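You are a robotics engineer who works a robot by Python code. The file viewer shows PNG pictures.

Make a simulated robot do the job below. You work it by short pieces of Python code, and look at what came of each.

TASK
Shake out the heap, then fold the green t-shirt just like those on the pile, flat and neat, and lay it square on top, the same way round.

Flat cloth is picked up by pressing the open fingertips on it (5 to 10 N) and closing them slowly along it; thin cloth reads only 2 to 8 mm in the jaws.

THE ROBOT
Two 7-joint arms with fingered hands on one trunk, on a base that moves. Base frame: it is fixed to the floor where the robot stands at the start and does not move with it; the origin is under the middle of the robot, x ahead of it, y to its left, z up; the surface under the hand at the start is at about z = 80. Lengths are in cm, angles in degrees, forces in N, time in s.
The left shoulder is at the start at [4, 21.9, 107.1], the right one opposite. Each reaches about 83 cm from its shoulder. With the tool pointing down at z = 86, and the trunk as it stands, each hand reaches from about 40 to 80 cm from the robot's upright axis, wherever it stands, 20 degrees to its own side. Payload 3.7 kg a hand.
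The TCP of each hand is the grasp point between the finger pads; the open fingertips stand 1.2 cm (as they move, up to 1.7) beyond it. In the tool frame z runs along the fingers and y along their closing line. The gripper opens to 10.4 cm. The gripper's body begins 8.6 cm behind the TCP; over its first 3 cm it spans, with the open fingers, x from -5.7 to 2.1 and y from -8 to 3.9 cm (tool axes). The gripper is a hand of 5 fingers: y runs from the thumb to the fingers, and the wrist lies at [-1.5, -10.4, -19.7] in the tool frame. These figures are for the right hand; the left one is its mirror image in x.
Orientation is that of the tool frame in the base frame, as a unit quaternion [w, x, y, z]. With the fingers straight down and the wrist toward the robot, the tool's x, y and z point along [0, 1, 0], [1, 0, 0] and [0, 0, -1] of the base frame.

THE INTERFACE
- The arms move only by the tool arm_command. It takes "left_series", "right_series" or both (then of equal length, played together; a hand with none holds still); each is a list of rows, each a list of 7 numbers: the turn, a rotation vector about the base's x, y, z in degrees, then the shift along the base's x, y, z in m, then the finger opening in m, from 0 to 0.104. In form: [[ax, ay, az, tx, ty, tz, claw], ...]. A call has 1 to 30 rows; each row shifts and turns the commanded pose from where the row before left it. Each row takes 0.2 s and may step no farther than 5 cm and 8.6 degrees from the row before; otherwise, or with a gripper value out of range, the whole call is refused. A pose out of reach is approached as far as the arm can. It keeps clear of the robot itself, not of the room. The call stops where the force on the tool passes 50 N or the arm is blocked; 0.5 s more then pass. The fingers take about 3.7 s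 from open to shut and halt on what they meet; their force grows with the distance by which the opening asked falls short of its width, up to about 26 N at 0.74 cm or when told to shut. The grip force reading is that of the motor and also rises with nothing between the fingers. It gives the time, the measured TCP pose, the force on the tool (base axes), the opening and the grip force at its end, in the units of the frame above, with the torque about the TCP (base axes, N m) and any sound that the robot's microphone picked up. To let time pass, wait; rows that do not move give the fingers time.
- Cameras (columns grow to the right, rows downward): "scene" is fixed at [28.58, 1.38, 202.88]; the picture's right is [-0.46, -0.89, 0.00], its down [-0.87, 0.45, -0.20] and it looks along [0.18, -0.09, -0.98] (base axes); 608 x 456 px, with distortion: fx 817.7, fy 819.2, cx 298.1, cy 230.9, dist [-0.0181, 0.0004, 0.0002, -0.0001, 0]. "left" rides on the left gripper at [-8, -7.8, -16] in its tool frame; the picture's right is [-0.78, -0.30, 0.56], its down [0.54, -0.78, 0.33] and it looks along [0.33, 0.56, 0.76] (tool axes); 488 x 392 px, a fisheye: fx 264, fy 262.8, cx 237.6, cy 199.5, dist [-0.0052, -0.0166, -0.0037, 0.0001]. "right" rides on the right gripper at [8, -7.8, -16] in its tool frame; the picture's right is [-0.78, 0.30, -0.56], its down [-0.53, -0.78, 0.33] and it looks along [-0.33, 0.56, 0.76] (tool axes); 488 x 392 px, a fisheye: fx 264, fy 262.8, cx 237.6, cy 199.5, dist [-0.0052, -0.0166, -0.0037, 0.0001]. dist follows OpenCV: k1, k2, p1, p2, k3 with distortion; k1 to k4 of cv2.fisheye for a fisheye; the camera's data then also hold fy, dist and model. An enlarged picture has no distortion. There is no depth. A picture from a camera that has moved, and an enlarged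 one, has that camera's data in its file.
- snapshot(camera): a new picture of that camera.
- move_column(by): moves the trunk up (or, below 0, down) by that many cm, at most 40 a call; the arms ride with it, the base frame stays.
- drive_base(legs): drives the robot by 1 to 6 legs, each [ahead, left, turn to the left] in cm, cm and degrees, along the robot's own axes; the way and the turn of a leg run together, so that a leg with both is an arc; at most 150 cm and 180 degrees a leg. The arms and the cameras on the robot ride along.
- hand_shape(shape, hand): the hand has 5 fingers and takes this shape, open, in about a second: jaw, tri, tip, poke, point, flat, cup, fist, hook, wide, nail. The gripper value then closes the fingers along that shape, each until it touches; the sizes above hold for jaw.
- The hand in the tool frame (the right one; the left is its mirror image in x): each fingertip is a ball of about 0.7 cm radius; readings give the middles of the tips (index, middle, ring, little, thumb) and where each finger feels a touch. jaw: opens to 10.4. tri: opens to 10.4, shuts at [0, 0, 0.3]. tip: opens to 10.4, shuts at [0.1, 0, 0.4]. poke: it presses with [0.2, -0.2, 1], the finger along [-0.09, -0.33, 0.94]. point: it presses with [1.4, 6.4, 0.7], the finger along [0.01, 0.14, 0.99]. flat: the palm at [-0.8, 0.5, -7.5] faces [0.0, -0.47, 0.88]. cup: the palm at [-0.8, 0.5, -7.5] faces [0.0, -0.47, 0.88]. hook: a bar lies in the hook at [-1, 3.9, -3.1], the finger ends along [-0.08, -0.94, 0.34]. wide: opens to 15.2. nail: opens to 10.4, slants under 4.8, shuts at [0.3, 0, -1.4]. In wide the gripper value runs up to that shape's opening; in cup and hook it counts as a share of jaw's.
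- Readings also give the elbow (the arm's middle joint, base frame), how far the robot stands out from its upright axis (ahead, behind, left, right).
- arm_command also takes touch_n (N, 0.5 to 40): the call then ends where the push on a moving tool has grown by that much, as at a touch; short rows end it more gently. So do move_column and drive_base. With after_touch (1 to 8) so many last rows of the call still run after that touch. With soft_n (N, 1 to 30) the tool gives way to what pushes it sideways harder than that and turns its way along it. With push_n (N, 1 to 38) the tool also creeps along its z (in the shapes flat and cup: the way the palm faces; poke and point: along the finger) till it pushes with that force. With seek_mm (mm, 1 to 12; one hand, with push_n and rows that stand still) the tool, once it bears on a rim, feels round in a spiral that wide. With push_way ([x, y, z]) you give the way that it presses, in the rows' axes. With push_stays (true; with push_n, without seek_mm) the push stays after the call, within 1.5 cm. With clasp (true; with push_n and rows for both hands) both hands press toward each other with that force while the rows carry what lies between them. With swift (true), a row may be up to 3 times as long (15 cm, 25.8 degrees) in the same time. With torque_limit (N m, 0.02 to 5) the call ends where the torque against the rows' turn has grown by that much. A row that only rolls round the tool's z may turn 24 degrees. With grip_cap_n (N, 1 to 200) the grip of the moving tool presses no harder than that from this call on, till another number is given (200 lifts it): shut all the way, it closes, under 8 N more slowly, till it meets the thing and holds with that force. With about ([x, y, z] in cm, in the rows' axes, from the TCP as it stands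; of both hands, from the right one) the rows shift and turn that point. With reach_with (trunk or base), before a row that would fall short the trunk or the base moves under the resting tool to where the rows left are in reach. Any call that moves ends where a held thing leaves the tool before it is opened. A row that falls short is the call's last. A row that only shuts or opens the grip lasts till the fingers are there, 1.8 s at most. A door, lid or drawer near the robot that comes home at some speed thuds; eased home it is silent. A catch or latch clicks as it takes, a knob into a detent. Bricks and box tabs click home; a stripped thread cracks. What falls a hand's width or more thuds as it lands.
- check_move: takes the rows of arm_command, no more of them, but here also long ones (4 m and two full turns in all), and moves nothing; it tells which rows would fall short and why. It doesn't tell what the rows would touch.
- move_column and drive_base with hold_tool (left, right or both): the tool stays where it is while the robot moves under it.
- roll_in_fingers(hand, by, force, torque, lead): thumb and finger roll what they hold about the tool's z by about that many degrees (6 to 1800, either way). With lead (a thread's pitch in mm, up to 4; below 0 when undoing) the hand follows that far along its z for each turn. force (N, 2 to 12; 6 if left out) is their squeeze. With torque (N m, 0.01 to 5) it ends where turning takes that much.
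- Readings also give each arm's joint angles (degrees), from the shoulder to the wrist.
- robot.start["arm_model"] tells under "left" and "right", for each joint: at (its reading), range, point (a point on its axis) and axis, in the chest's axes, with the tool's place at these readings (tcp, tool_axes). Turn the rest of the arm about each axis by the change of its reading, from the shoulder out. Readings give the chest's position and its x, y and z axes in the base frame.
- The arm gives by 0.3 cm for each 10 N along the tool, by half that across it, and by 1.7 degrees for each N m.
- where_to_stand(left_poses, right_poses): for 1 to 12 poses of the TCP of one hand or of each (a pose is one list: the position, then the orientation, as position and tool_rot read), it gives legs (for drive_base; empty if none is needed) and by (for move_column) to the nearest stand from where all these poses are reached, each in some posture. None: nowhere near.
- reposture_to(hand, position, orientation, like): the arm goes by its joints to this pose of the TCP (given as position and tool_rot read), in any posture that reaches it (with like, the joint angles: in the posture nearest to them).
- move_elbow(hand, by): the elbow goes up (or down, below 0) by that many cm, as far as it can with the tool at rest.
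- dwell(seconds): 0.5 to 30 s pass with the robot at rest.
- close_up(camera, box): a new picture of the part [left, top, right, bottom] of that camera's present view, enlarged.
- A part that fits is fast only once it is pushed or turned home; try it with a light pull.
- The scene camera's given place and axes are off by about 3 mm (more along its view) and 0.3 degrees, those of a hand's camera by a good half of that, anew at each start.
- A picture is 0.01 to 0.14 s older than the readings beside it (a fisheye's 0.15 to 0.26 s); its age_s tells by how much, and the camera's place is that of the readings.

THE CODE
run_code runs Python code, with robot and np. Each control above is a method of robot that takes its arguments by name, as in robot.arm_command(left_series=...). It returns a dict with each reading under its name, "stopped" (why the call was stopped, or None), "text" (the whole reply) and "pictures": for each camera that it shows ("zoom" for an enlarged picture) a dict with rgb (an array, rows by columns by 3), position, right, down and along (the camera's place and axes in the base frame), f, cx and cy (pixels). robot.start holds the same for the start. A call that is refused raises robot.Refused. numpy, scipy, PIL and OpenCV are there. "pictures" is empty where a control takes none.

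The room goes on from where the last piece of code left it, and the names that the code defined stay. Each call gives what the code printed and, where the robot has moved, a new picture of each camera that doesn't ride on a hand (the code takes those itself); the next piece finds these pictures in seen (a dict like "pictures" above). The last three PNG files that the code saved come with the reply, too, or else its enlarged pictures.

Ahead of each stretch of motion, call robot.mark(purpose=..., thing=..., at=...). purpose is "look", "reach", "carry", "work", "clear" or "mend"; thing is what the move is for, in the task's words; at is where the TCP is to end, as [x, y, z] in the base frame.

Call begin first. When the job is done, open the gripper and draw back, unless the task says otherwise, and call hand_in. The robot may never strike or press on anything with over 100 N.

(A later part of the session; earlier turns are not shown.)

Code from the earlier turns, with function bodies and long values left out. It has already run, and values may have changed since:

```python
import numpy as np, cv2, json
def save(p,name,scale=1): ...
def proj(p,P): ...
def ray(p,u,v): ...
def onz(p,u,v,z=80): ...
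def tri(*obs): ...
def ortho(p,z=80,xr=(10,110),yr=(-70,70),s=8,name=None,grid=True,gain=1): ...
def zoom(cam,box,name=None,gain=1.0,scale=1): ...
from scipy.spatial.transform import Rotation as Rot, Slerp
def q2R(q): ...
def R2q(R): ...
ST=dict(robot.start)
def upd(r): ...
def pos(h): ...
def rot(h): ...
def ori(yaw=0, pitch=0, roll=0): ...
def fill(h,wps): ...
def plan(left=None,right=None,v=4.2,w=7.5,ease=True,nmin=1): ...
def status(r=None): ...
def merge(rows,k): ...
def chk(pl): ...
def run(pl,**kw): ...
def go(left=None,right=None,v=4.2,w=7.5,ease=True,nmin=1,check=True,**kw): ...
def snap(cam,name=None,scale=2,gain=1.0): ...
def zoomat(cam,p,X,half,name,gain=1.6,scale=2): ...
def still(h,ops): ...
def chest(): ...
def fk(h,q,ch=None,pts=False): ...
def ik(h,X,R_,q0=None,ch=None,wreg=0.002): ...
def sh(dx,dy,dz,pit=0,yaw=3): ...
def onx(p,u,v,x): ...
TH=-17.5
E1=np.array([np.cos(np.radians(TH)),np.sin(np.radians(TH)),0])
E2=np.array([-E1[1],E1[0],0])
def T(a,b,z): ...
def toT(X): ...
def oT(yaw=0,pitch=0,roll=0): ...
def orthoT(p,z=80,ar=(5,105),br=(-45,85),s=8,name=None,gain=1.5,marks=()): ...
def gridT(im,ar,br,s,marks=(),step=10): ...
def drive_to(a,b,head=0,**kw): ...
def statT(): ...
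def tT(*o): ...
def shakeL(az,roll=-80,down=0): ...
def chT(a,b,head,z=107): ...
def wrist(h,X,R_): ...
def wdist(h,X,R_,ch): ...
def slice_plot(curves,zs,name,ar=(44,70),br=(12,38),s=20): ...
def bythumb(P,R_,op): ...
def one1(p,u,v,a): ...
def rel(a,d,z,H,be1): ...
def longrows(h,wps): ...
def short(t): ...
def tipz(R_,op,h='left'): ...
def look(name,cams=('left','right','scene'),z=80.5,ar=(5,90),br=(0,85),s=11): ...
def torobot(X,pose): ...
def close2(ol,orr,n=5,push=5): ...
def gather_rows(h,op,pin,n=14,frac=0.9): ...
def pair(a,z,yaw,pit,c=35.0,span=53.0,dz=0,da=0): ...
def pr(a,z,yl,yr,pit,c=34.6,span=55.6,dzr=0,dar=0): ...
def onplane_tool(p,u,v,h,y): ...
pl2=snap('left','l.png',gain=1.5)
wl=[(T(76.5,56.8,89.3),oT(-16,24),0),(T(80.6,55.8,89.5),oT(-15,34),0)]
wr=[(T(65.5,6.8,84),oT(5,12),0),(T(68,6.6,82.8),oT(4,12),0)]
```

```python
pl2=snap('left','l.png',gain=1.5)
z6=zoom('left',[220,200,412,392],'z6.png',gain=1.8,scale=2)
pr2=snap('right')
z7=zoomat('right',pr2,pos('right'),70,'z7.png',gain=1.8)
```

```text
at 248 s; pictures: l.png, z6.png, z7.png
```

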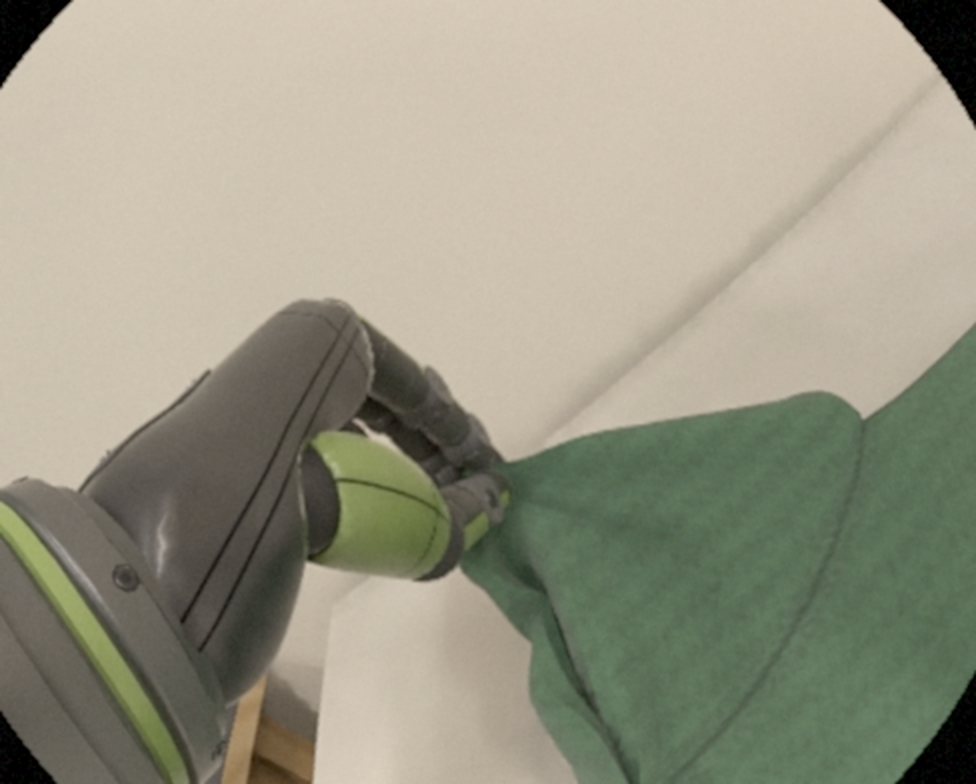

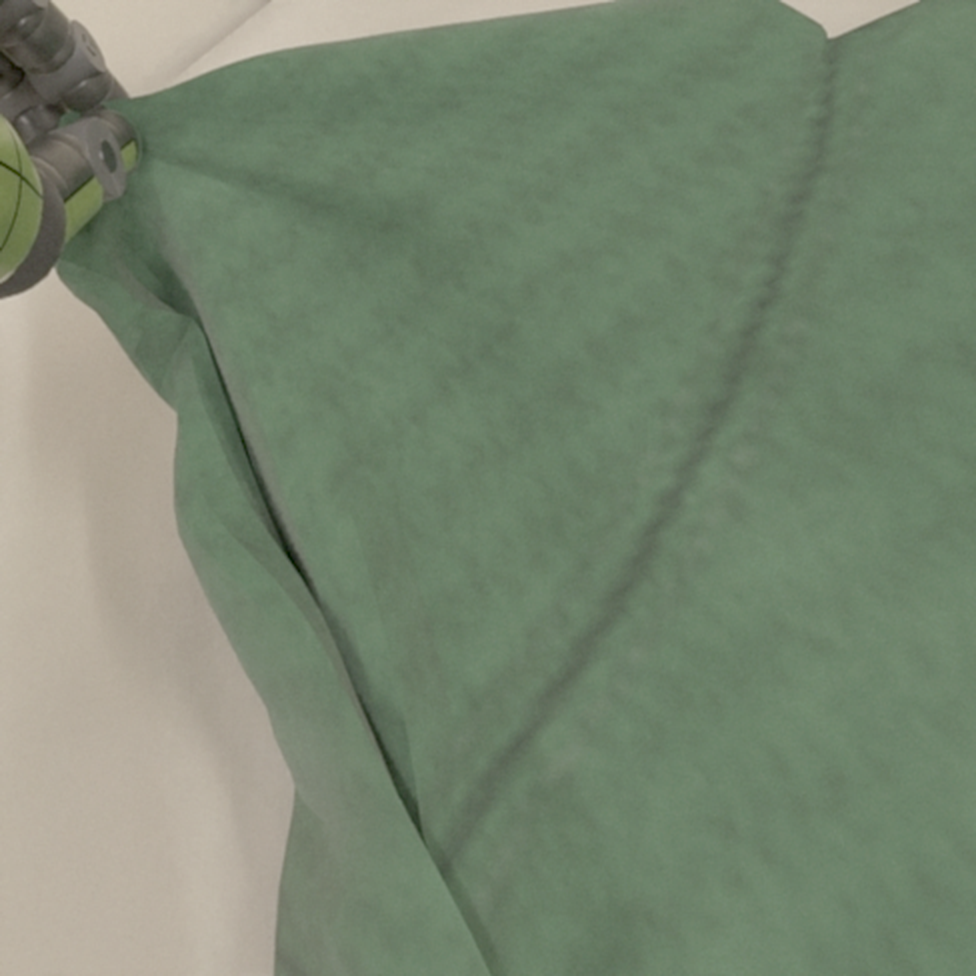

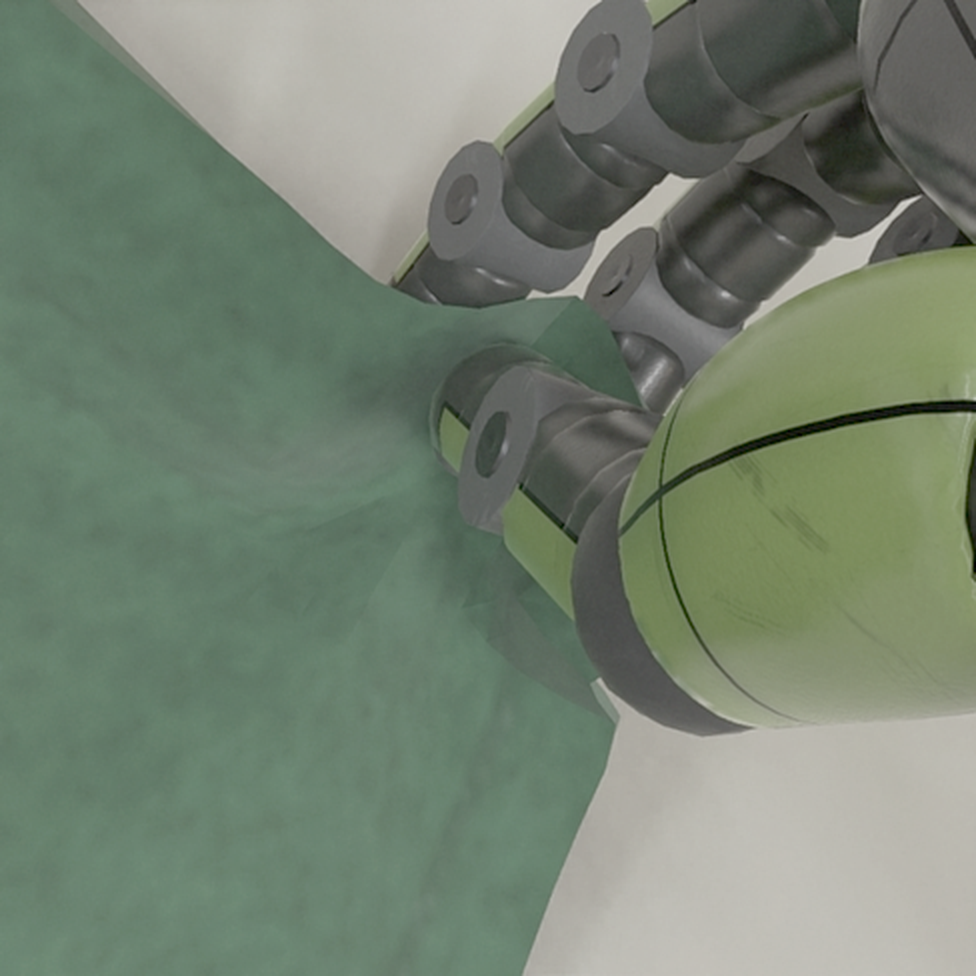

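```python
robot.mark(purpose='carry',thing='far side of the green t-shirt',at=T(80,55.6,84.8).round(1).tolist())
wl=[(T(80.6,55.8,87),oT(-15,36),0),(T(80,55.6,84.8),oT(-15,36),0)]
wr=[(T(67.5,6.6,84.2),oT(4,10),0),(T(65.8,6.8,82.2),oT(4,6),0)]
r=go(left=wl,right=wr,v=1.3,w=4)
robot.mark(purpose='clear',thing='far side of the green t-shirt',at=T(60,61,94).round(1).tolist())
ops=(0.8,1.4,2.0,2.6,3.2)
r=run({'left':[[0,0,0,0,0,0.001,o/100] for o in ops],'right':[[0,0,0,0,0,0.001,o/100] for o in ops]})
wl=[(T(78,56,89.5),oT(-16,30),4),(T(60,61,94),oT(-22,0),7.5)]
wr=[(T(65.5,6.8,87),oT(3,5),4),(T(56,7,93),oT(0,0),5)]
r=go(left=wl,right=wr,v=3.2,w=6)
statT()
pl2=snap('left','l.png',gain=1.5)
orthoT(pl2,z=81,ar=(35,95),br=(30,82),s=16,name='o.png',gain=1.8);
pr2=snap('right','r.png',gain=1.5)
```

```text
rows=6 wall=75.5
rows=5 wall=65.9
rows=10 wall=27.8
t 253.8 stopped None base [-2.06 36.32] 0.0 chest z 107.25
  left [59.84 61.   94.06] F [-0.3 -0.4  0.3] op 7.28 g 0.1 q [94.0, 47.7, -83.9, 79.8, 83.9, -62.5, 11.5]
  right [55.97  7.07 93.01] F [-0.1 -0.4 -0.2] op 4.9 g 0.0 q [105.2, 56.0, -100.9, 95.0, -106.7, 62.4, -135.8]
at 254 s; pictures: scene, l.png, o.png, r.png
```

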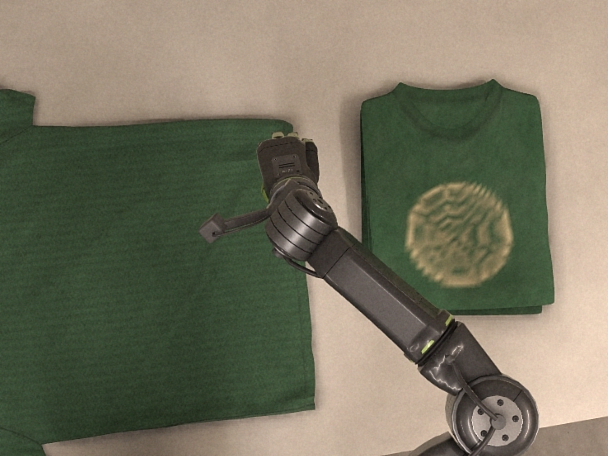

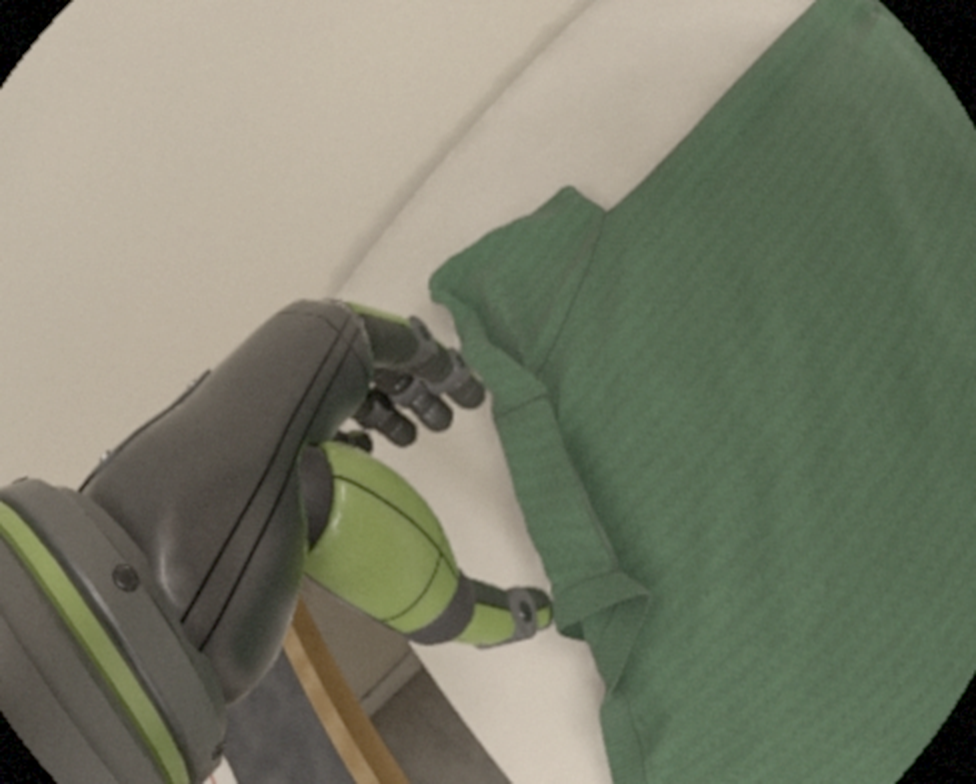

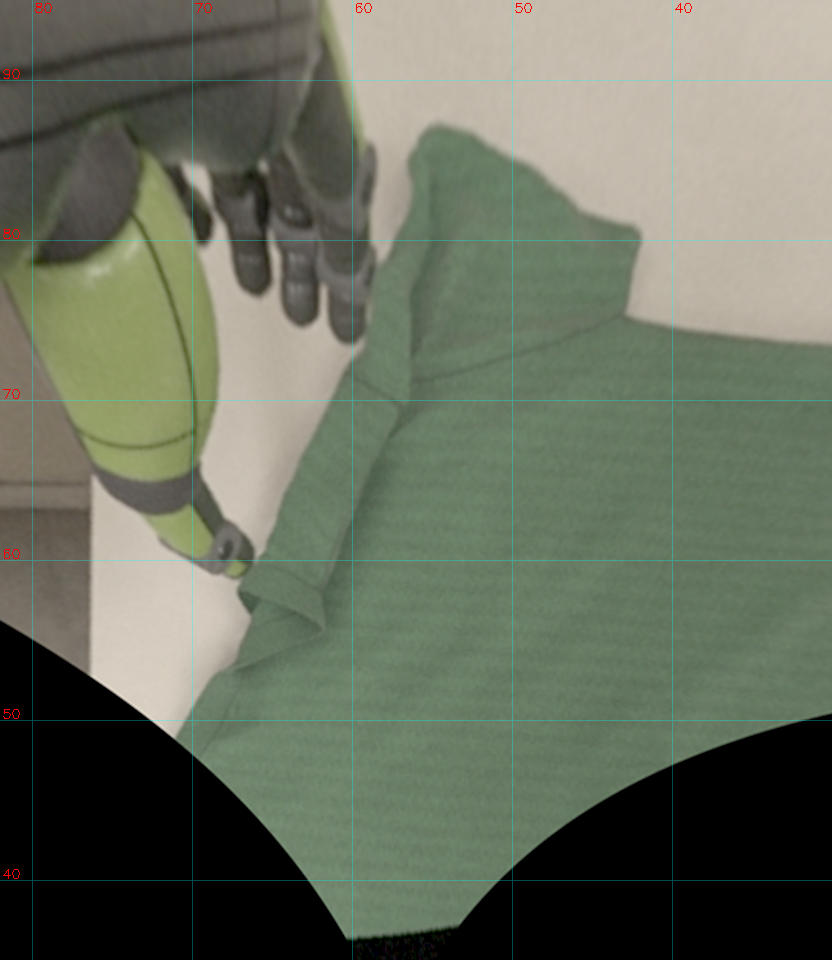

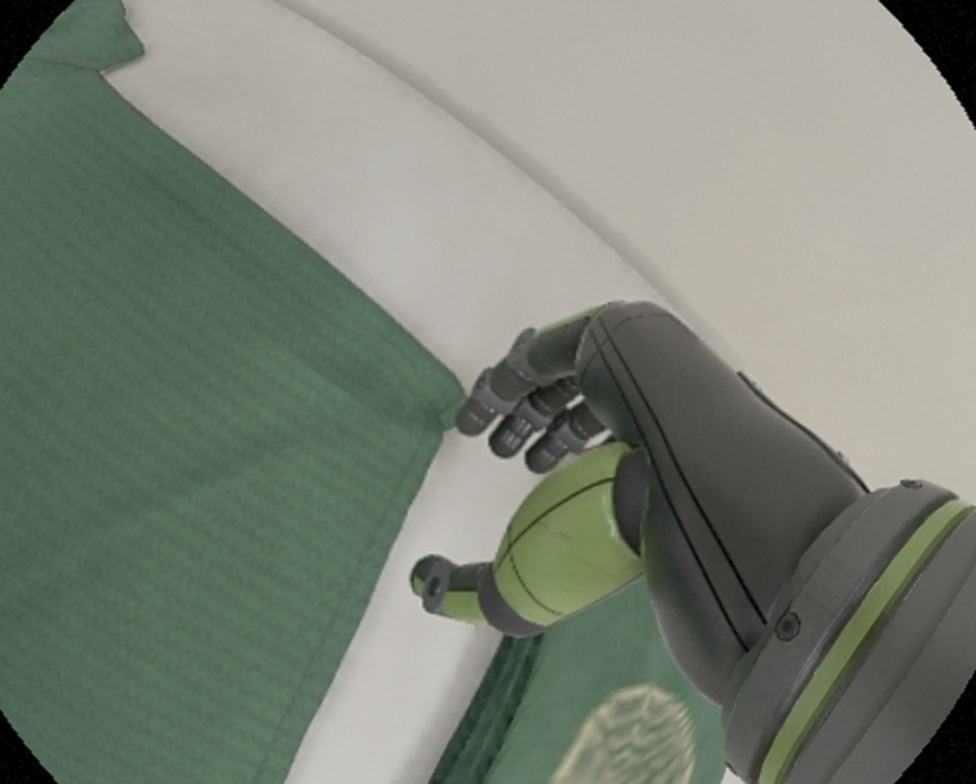

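```python
robot.mark(purpose='work',thing='far shoulder of the green t-shirt',at=T(67.3,69.8,81.85).round(1).tolist())
Ry=oT(-24,0)
r=go(left=[(T(62.3,55.8,86.5),Ry,10.0),(T(62.6,54.8,82.4),Ry,10.4),(T(63.1,56.3,81.85),Ry,10.4),(T(65,62.5,81.85),Ry,10.4),(T(67.2,69.6,81.85),Ry,10.4),(T(66.5,70,86),Ry,9.5),(T(58,66,94),oT(-20,0),7.0)],v=2.2,w=5)
statT()
pl2=snap('left','l.png',gain=1.5)
orthoT(pl2,z=80.7,ar=(35,95),br=(30,82),s=16,name='o.png',gain=1.8);
```

```text
rows=23 wall=42.8
t 259.5 stopped None base [-2.06 36.32] 0.0 chest z 107.24
  left [57.95 65.97 93.96] F [-0.4 -0.3  0.3] op 7.09 g 0.1 q [92.7, 54.5, -81.8, 82.5, 84.8, -63.8, 9.0]
  right [55.95  7.08 93.03] F [-0.2 -0.5 -0.5] op 4.9 g 0.0 q [105.2, 56.0, -100.9, 95.0, -106.7, 62.4, -135.9]
at 260 s; pictures: scene, l.png, o.png
```

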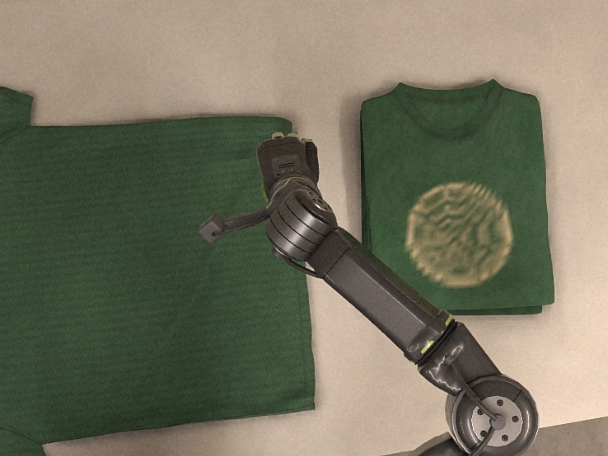

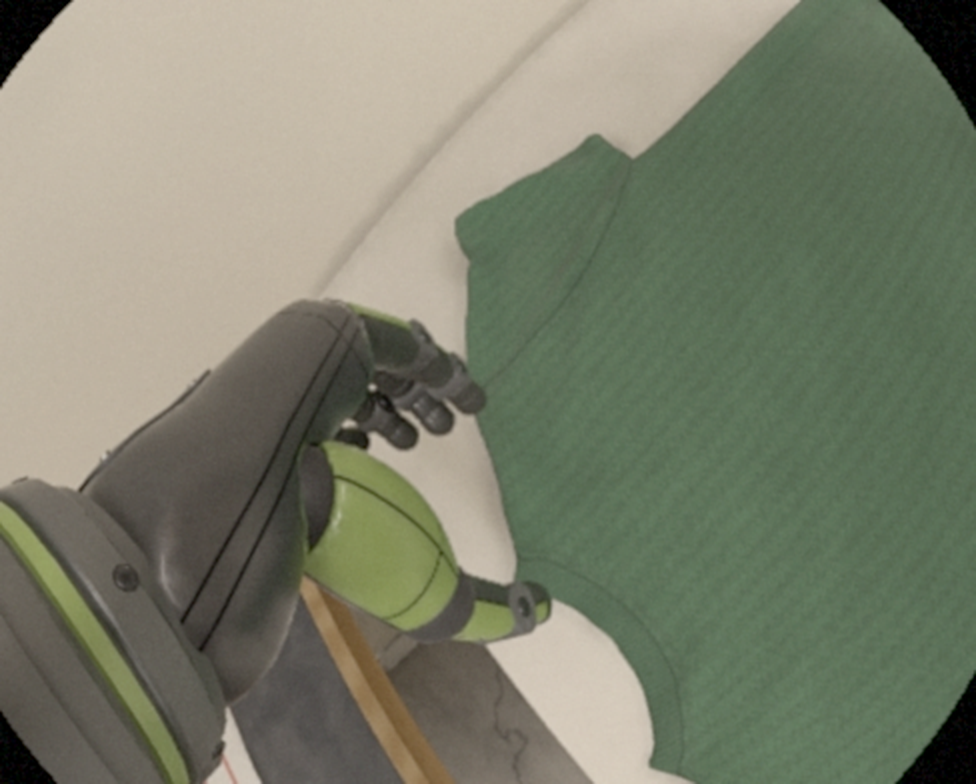

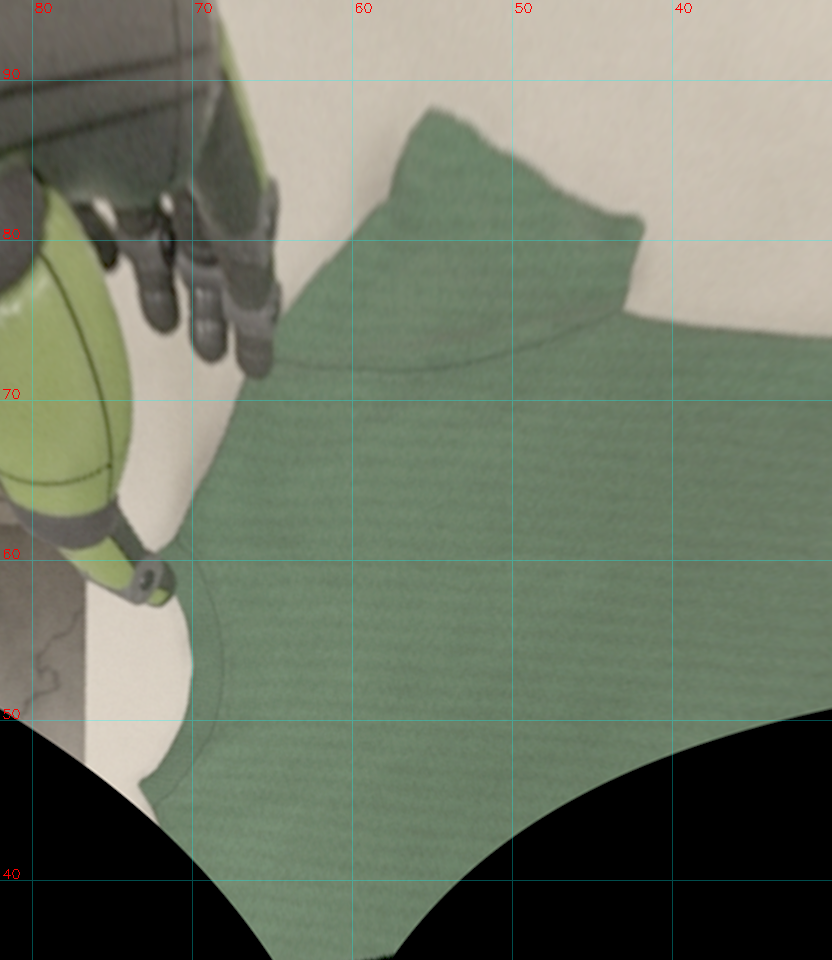

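```python
def ikb(h,X,R_,a,b,head=0,dz=0,q0=None):
    c,Cr=chest(); x,y,hh=ST['robot x, y, heading']
    Rz=Rot.from_euler('z',head+TH-hh,degrees=True); tg=T(a,b,0)
    c2=Rz.apply(c-np.array([x,y,0]))+tg+np.array([0,0,dz])
    q,e,w=ik(h,T(*X),R_,q0=q0,ch=(c2,Rz.as_matrix()@Cr))
    _,_,P=fk(h,q,(c2,Rz.as_matrix()@Cr),pts=True)
    return q,e,w,toT(P[3]).round(0),toT(P[5]).round(0)
for a,b in [(-18,32),(-22,32)]:
    print('base',a,b)
    q=None
    for X,R_ in [((20.5,56.5,81.2),oT(17,-1)),((8,54,83),oT(20,-25)),((26,54,100),oT(5,0)),((46,54,83),oT(0,15))]:
        o=ikb('left',X,R_,a,b,q0=q); q=o[0]; print(' L',X,*o)
    q=None
    for X,R_ in [((26.5,10,81.2),oT(-4,-1)),((17,8,83),oT(0,-20)),((26,8,91),oT(0,0)),((36,8,83),oT(0,15))]:
        o=ikb('right',X,R_,a,b,q0=q); q=o[0]; print(' R',X,*o)
ps=snap('scene'); orthoT(ps,z=80.5,ar=(10,90),br=(-10,60),s=12,name='o.png',gain=1.8);
```

```text
base -18 32
 L (20.5, 56.5, 81.2) [ 72.  67. -86. 139.  40. -87.  91.] 0.0 0.0 [ -0.  82. 103.] [ 11.  55. 101.]
 L (8, 54, 83) [  94.   69. -100.  142.   79.  -87.   93.] 1.51 4.8 [ -1.  83. 108.] [ 10.  55. 105.]
 L (26, 54, 100) [112.  60. -88. 125.  76. -88.  69.] 0.0 0.0 [  2.  80. 114.] [ 15.  55. 120.]
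 L (46, 54, 83) [ 85.  46. -98.  92.  37. -50.  70.] 0.0 0.0 [ 10.  75. 105.] [31. 56. 99.]
 R (26.5, 10, 81.2) [  91.   60. -105.  127. -134.   70.  -98.] 0.0 0.0 [  4. -17. 107.] [ 16.   9. 101.]
 R (17, 8, 83) [  96.   69. -102.  133. -108.   77. -113.] 0.0 0.0 [ -1. -19. 108.] [ 14.   6. 105.]
 R (26, 8, 91) [ 102.   67.  -96.  129. -117.   74. -113.] 0.0 0.0 [  0. -19. 110.] [ 16.   6. 111.]
 R (36, 8, 83) [  85.   60. -100.  116. -151.   57. -101.] 0.0 0.0 [  4. -17. 105.] [21.  6. 99.]
base -22 32
 L (20.5, 56.5, 81.2) [ 73.  64. -85. 131.  42. -85.  87.] 0.0 0.0 [ -3.  81. 103.] [ 10.  55. 101.]
 L (8, 54, 83) [ 77.  68. -81. 141.  73. -93.  92.] 0.0 0.0 [ -4.  82. 104.] [  6.  55. 105.]
 L (26, 54, 100) [ 97.  55. -73. 117.  70. -93.  63.] 0.0 0.0 [  2.  79. 110.] [ 15.  54. 120.]
 L (46, 54, 83) [ 77.  40. -83.  80.  39. -50.  56.] 0.0 0.0 [  7.  73. 102.] [ 31.  55. 100.]
 R (26.5, 10, 81.2) [  92.   56. -104.  119. -132.   67. -102.] 0.0 0.0 [  2. -15. 107.] [ 16.   9. 102.]
 R (17, 8, 83) [  96.   64. -102.  125. -107.   75. -117.] 0.0 0.0 [ -2. -18. 109.] [ 14.   7. 105.]
 R (26, 8, 91) [ 102.   62.  -97.  121. -116.   72. -117.] 0.0 0.0 [ -1. -17. 111.] [ 15.   7. 111.]
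 R (36, 8, 83) [  86.   55.  -99.  107. -147.   54. -105.] 0.0 0.0 [  2. -15. 106.] [ 21.   7. 100.]
at 260 s; pictures: o.png
```

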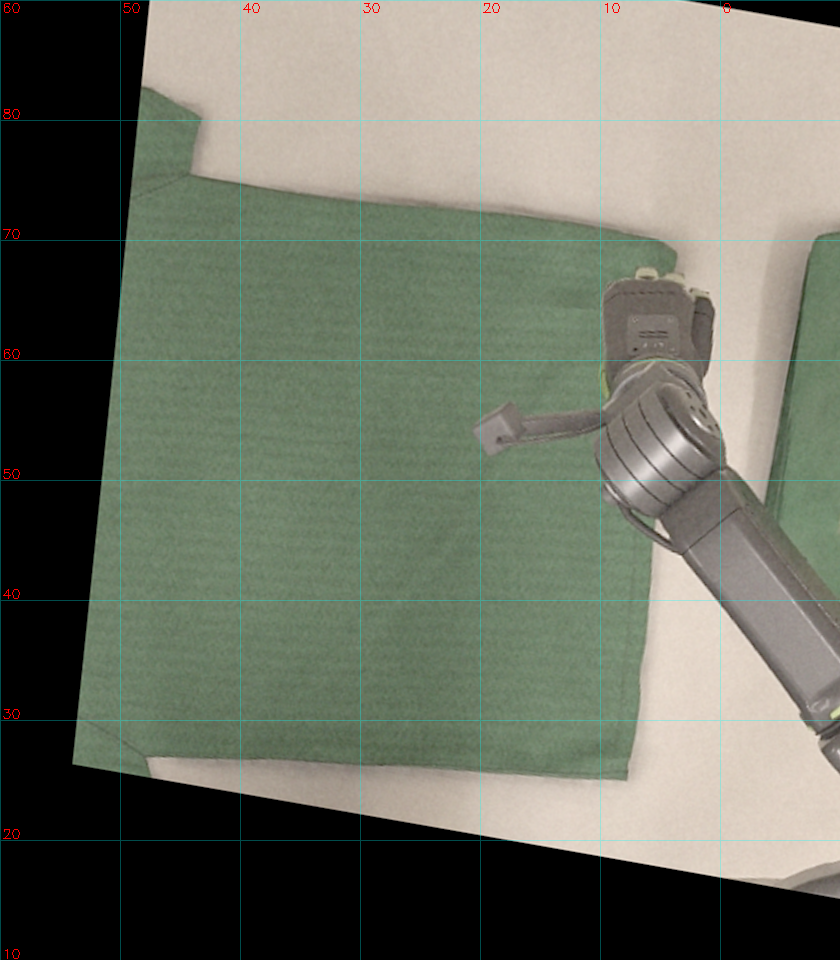

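```python
robot.mark(purpose='reach',thing='near side of the green t-shirt',at=T(37,62,94).round(1).tolist())
r=drive_to(-23,32.5,0)
statT(); print([l for l in r['text'].split('\n') if 'cut' in l or 'bump' in l or 'sound' in l])
pl2=snap('left','l.png',gain=1.5)
orthoT(pl2,z=80.7,ar=(5,65),br=(30,82),s=16,name='o.png',gain=1.8);
pr2=snap('right')
orthoT(pr2,z=80.7,ar=(10,80),br=(-10,45),s=14,name='o2.png',gain=1.8);
```

```text
wall 3
t 261.8 stopped None base [-22.5  32.1] 0.6 chest z 107.25
  left [37.15 62.51 93.97] F [-0.2  0.2  0.6] op 7.09 g 0.0 q [92.6, 54.5, -81.8, 82.4, 84.7, -63.7, 8.9]
  right [35.58  3.62 93.02] F [-0.1 -0.4 -0.3] op 4.9 g 0.1 q [105.1, 55.9, -100.8, 94.8, -106.4, 62.5, -136.1]
[]
at 262 s; pictures: scene, l.png, o.png, o2.png
```

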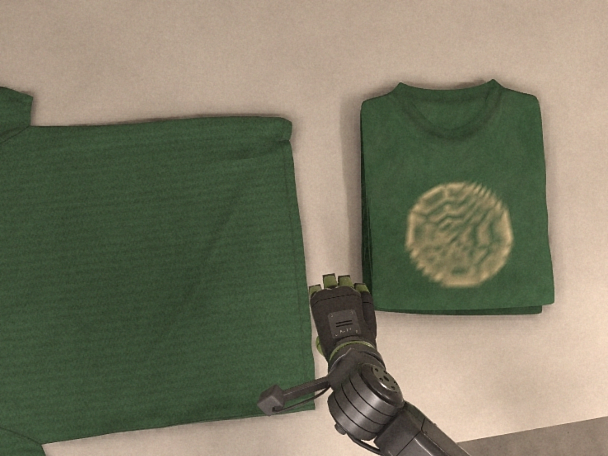

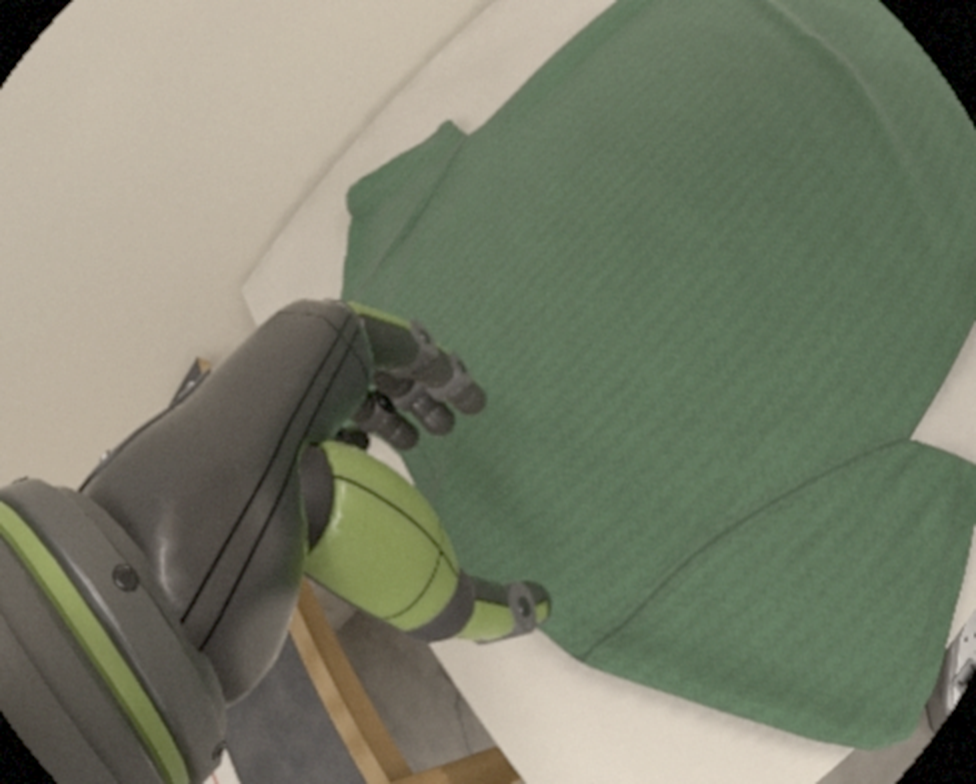

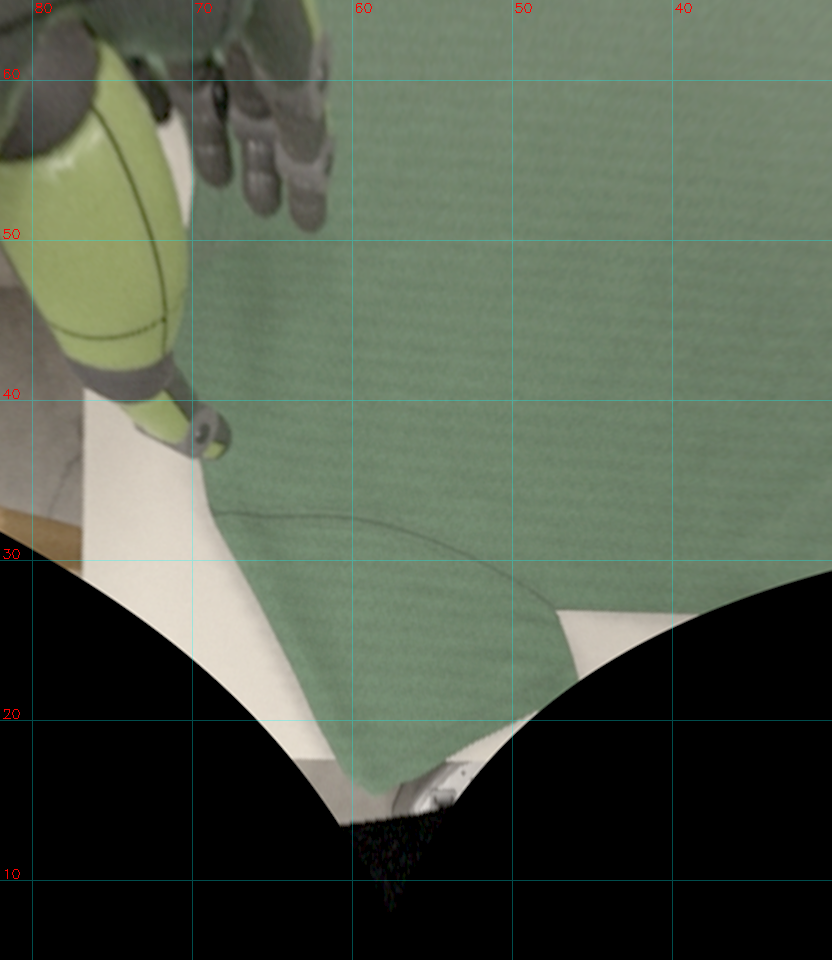

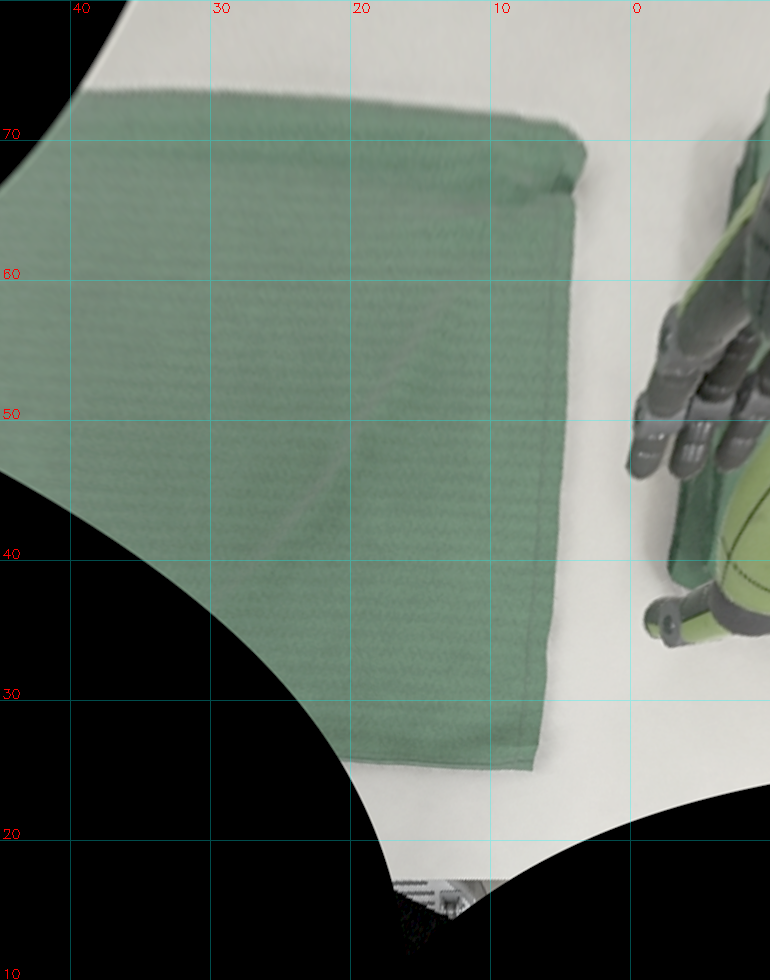

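```python
op=5.2
RL=oT(25,1.5); RR=oT(-2,1.5)
XL=bythumb((15.3,55.8,82.3),RL,op); XR=bythumb((23.8,9.7,82.3),RR,op); print(toT(XL),toT(XR))
robot.mark(purpose='reach',thing='near sleeve and hem of the green t-shirt',at=XL.round(1).tolist())
up=np.array([0,0,5.])
r=go(left=[(XL+up+2*E1+0.5*E2,oT(20,1.5),op),(XL,RL,op)],right=[(XR+up+1*E1-0.7*E2,RR,op),(XR,RR,op)],v=3.2,w=7)
statT()
pl2=snap('left'); z5=zoomat('left',pl2,pos('left')-np.array([0,0,1.5]),75,'z5.png',gain=1.8)
pr2=snap('right'); z7=zoomat('right',pr2,pos('right')-np.array([0,0,1.5]),75,'z7.png',gain=1.8)
for h in('left','right'): print([toT(pos(h)+rot(h).apply(t)).round(1).tolist() for t in ST[h+'_fingertips']])
```

```text
[18.28 57.19 82.69] [27.09  9.59 82.69]
rows=10 wall=7.5
t 265.0 stopped None base [-22.5  32.1] 0.6 chest z 107.03
  left [18.25 57.17 82.73] F [-0.5 -0.7  0.4] op 5.19 g 0.0 q [81.6, 62.4, -92.3, 136.1, 42.1, -92.1, 99.3]
  right [27.16  9.56 82.78] F [-0.4 -0.  -0.2] op 5.13 g 0.1 q [96.3, 58.1, -107.2, 118.3, -130.6, 63.6, -104.6]
[[21.5, 58.0, 82.4], [20.8, 59.6, 82.4], [20.2, 61.0, 82.8], [19.6, 62.6, 84.0], [15.3, 55.8, 82.3]]
[[30.4, 10.1, 82.5], [30.4, 8.3, 82.5], [30.4, 6.7, 82.9], [30.6, 5.1, 84.1], [23.8, 9.7, 82.4]]
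at 265 s; pictures: scene, z5.png, z7.png
```

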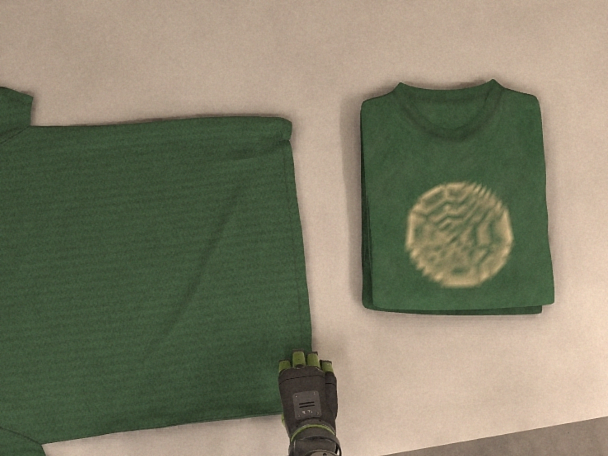

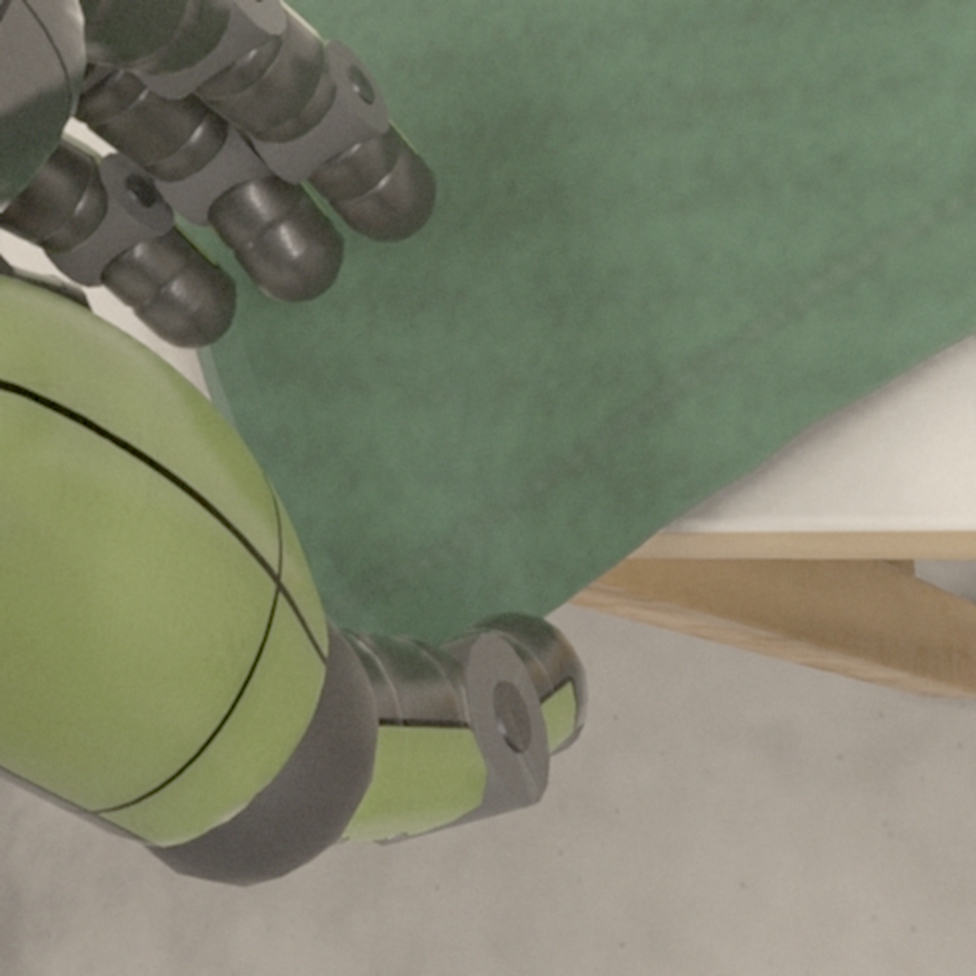

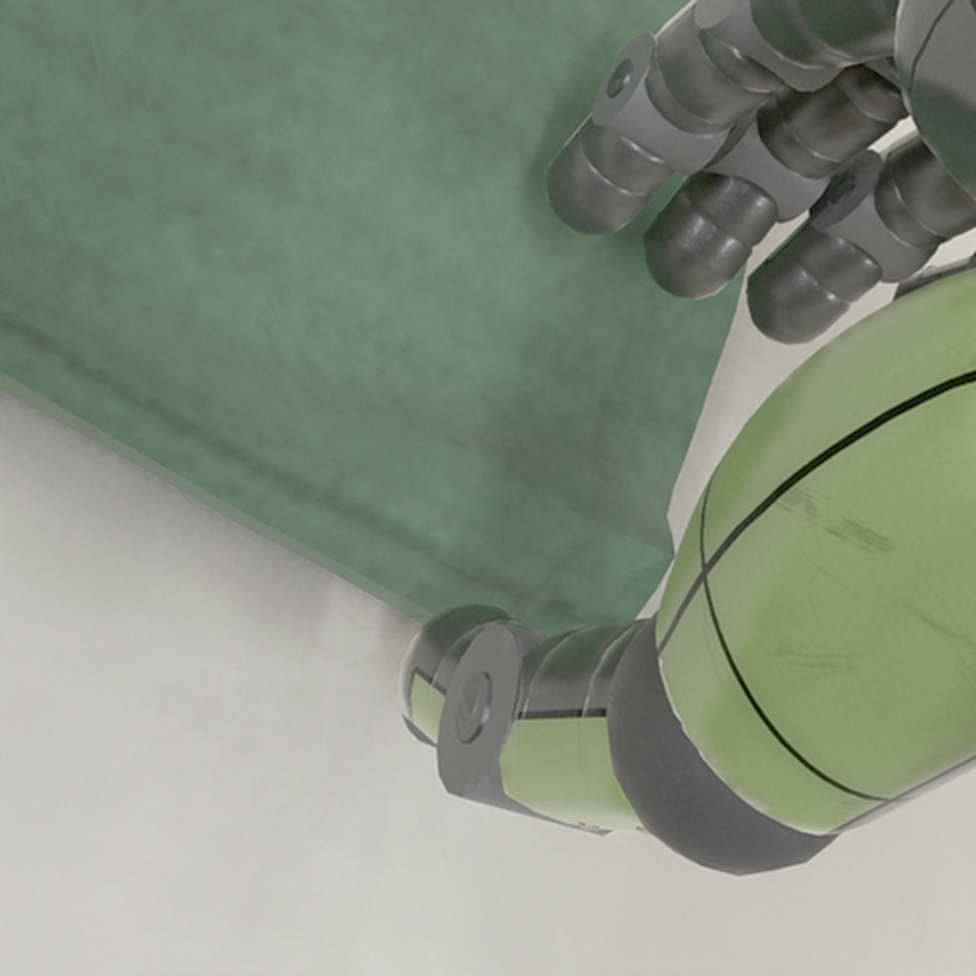

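```python
robot.mark(purpose='reach',thing='near sleeve and hem of the green t-shirt',at=T(20.4,58.2,81.2).round(1).tolist())
pl={h:[[0,0,0,0,0,-0.004,op/100],[0,0,0,0,0,-0.002,op/100]]+[[0,0,0,0,0,0,op/100]]*4+gather_rows(h,op,'fingers',n=12) for h in('left','right')}
r=run(pl,push_n=2.5); statT(); print(ST['left_fingertips'],ST['right_fingertips'])
pl2=snap('left'); z5=zoomat('left',pl2,pos('left'),60,'z5.png',gain=1.8)
pr2=snap('right'); z7=zoomat('right',pr2,pos('right'),60,'z7.png',gain=1.8)
```

```text
rows=20 wall=90.5
t 269.5 stopped None base [-22.5  32.1] 0.6 chest z 107.02
  left [20.33 58.2  81.41] F [-0.8  0.2  2.7] op 0.65 g 26.2 q [79.9, 62.4, -92.5, 131.1, 40.3, -87.9, 96.6]
  right [29.51  9.48 81.09] F [-0.6 -1.   3.2] op 0.68 g 26.2 q [93.7, 55.4, -107.2, 112.4, -131.9, 60.2, -105.6]
[[-0.7, 1.05, 0.36], [1.08, 0.96, 0.33], [2.7, 0.67, 0.0], [4.38, 0.93, -1.26], [-0.14, -0.02, -0.14]] [[0.68, 1.09, 0.39], [-1.06, 0.98, 0.33], [-2.74, 0.71, 0.07], [-4.28, 0.93, -1.22], [0.05, -0.03, -0.08]]
at 270 s; pictures: scene, z5.png, z7.png
```

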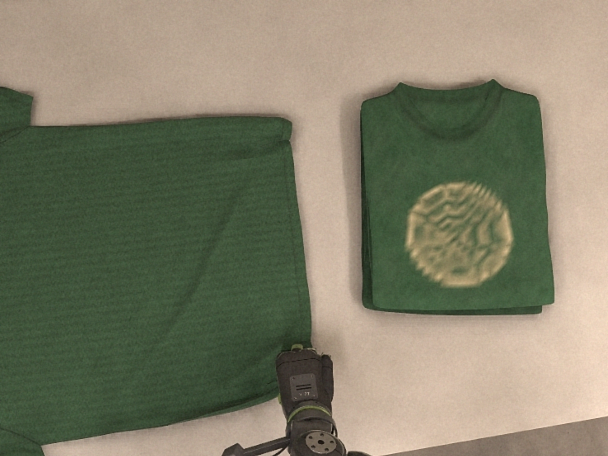

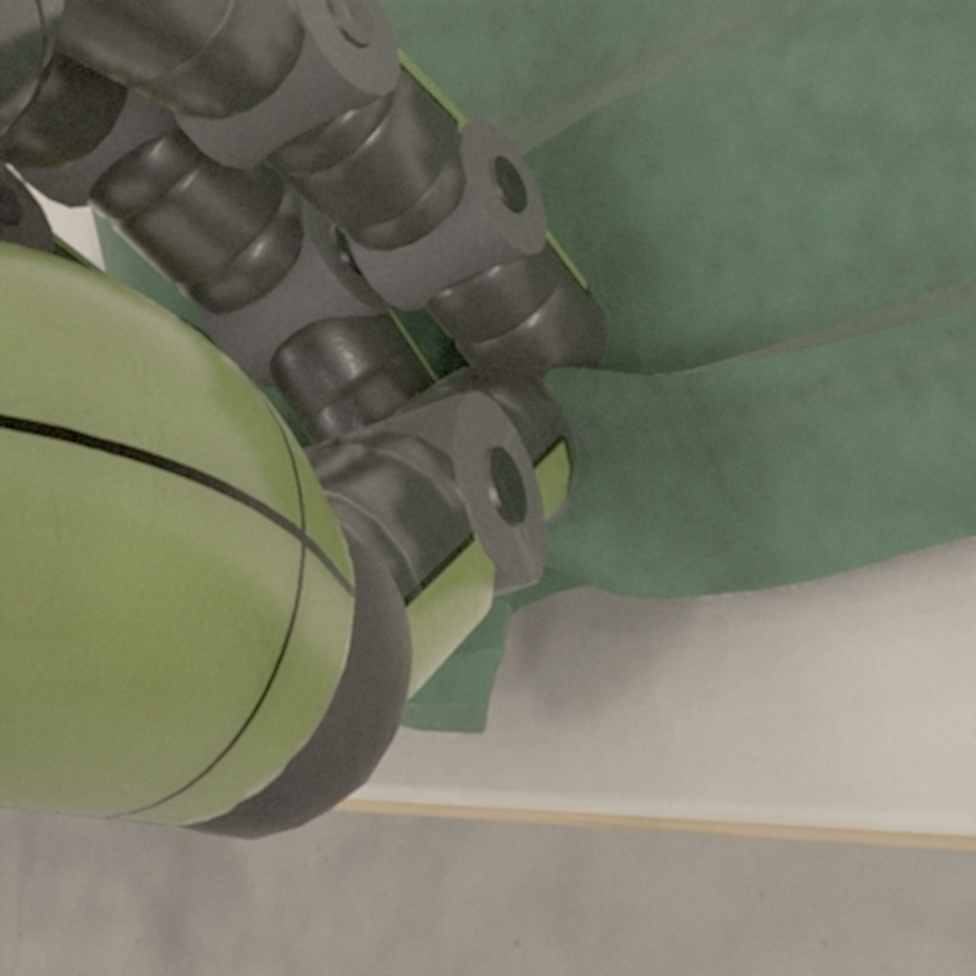

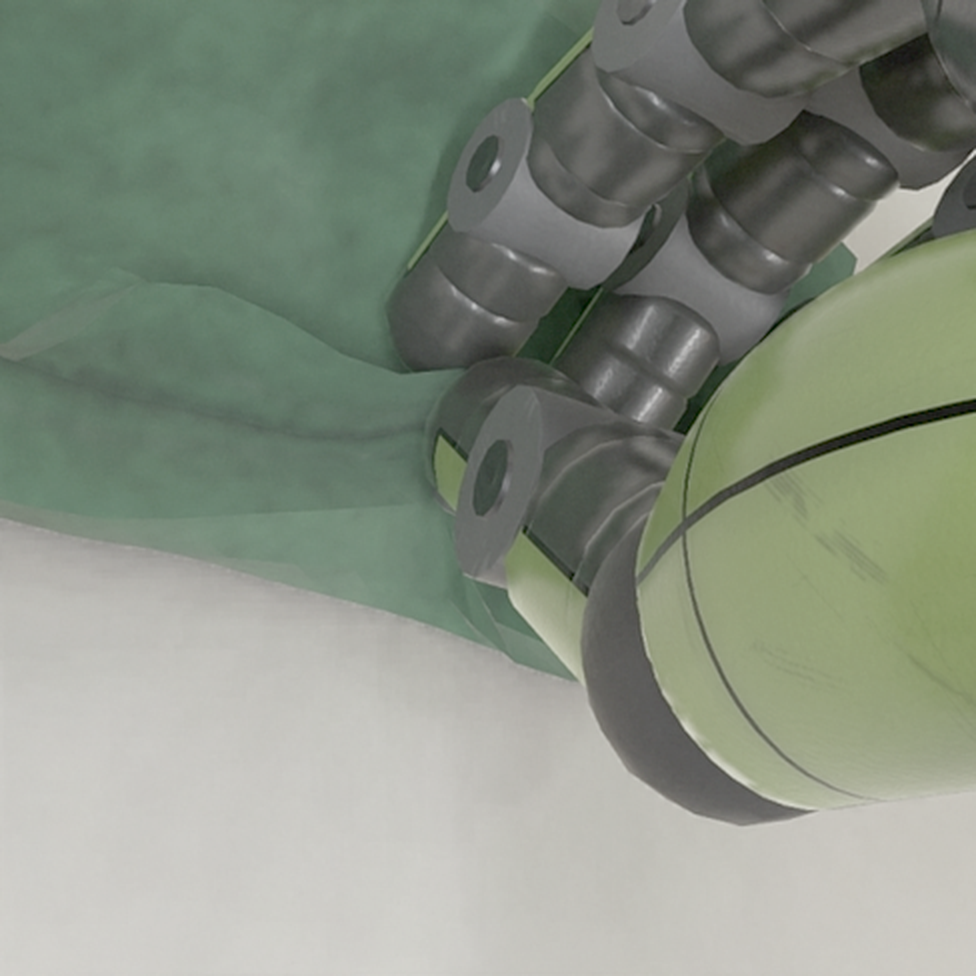

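```python
robot.mark(purpose='work',thing='near side of the green t-shirt',at=T(19.3,58,83.4).round(1).tolist())
r=go(left=[(T(19.3,57.9,83.4),RL,0)],right=[(T(28.5,9.5,83.1),RR,0)],v=0.7,w=4)
statT(); print(ST['left_fingertips'],ST['right_fingertips'])
pl2=snap('left'); z5=zoomat('left',pl2,pos('left'),60,'z5.png',gain=1.8)
pr2=snap('right'); z7=zoomat('right',pr2,pos('right'),60,'z7.png',gain=1.8)
```

```text
rows=6 wall=49.2
t 271.8 stopped None base [-22.5  32.1] 0.6 chest z 107.01
  left [19.36 57.93 83.26] F [-0.2 -0.2  0.1] op 0.3 g 25.9 q [81.7, 62.9, -90.8, 134.0, 43.0, -91.3, 96.5]
  right [28.46  9.52 82.93] F [-0.4  0.5  0.1] op 0.45 g 25.7 q [95.8, 57.0, -106.2, 115.6, -129.7, 62.9, -106.2]
[[-0.38, 1.23, 0.49], [1.08, 0.96, 0.33], [2.71, 0.44, 0.06], [4.15, 0.65, -1.11], [0.0, 0.12, -0.06]] [[0.89, 0.97, 0.32], [-1.2, 0.95, 0.25], [-2.76, 0.48, 0.08], [-4.25, 0.71, -1.24], [-0.03, 0.11, -0.07]]
at 274 s; pictures: scene, z5.png, z7.png
```

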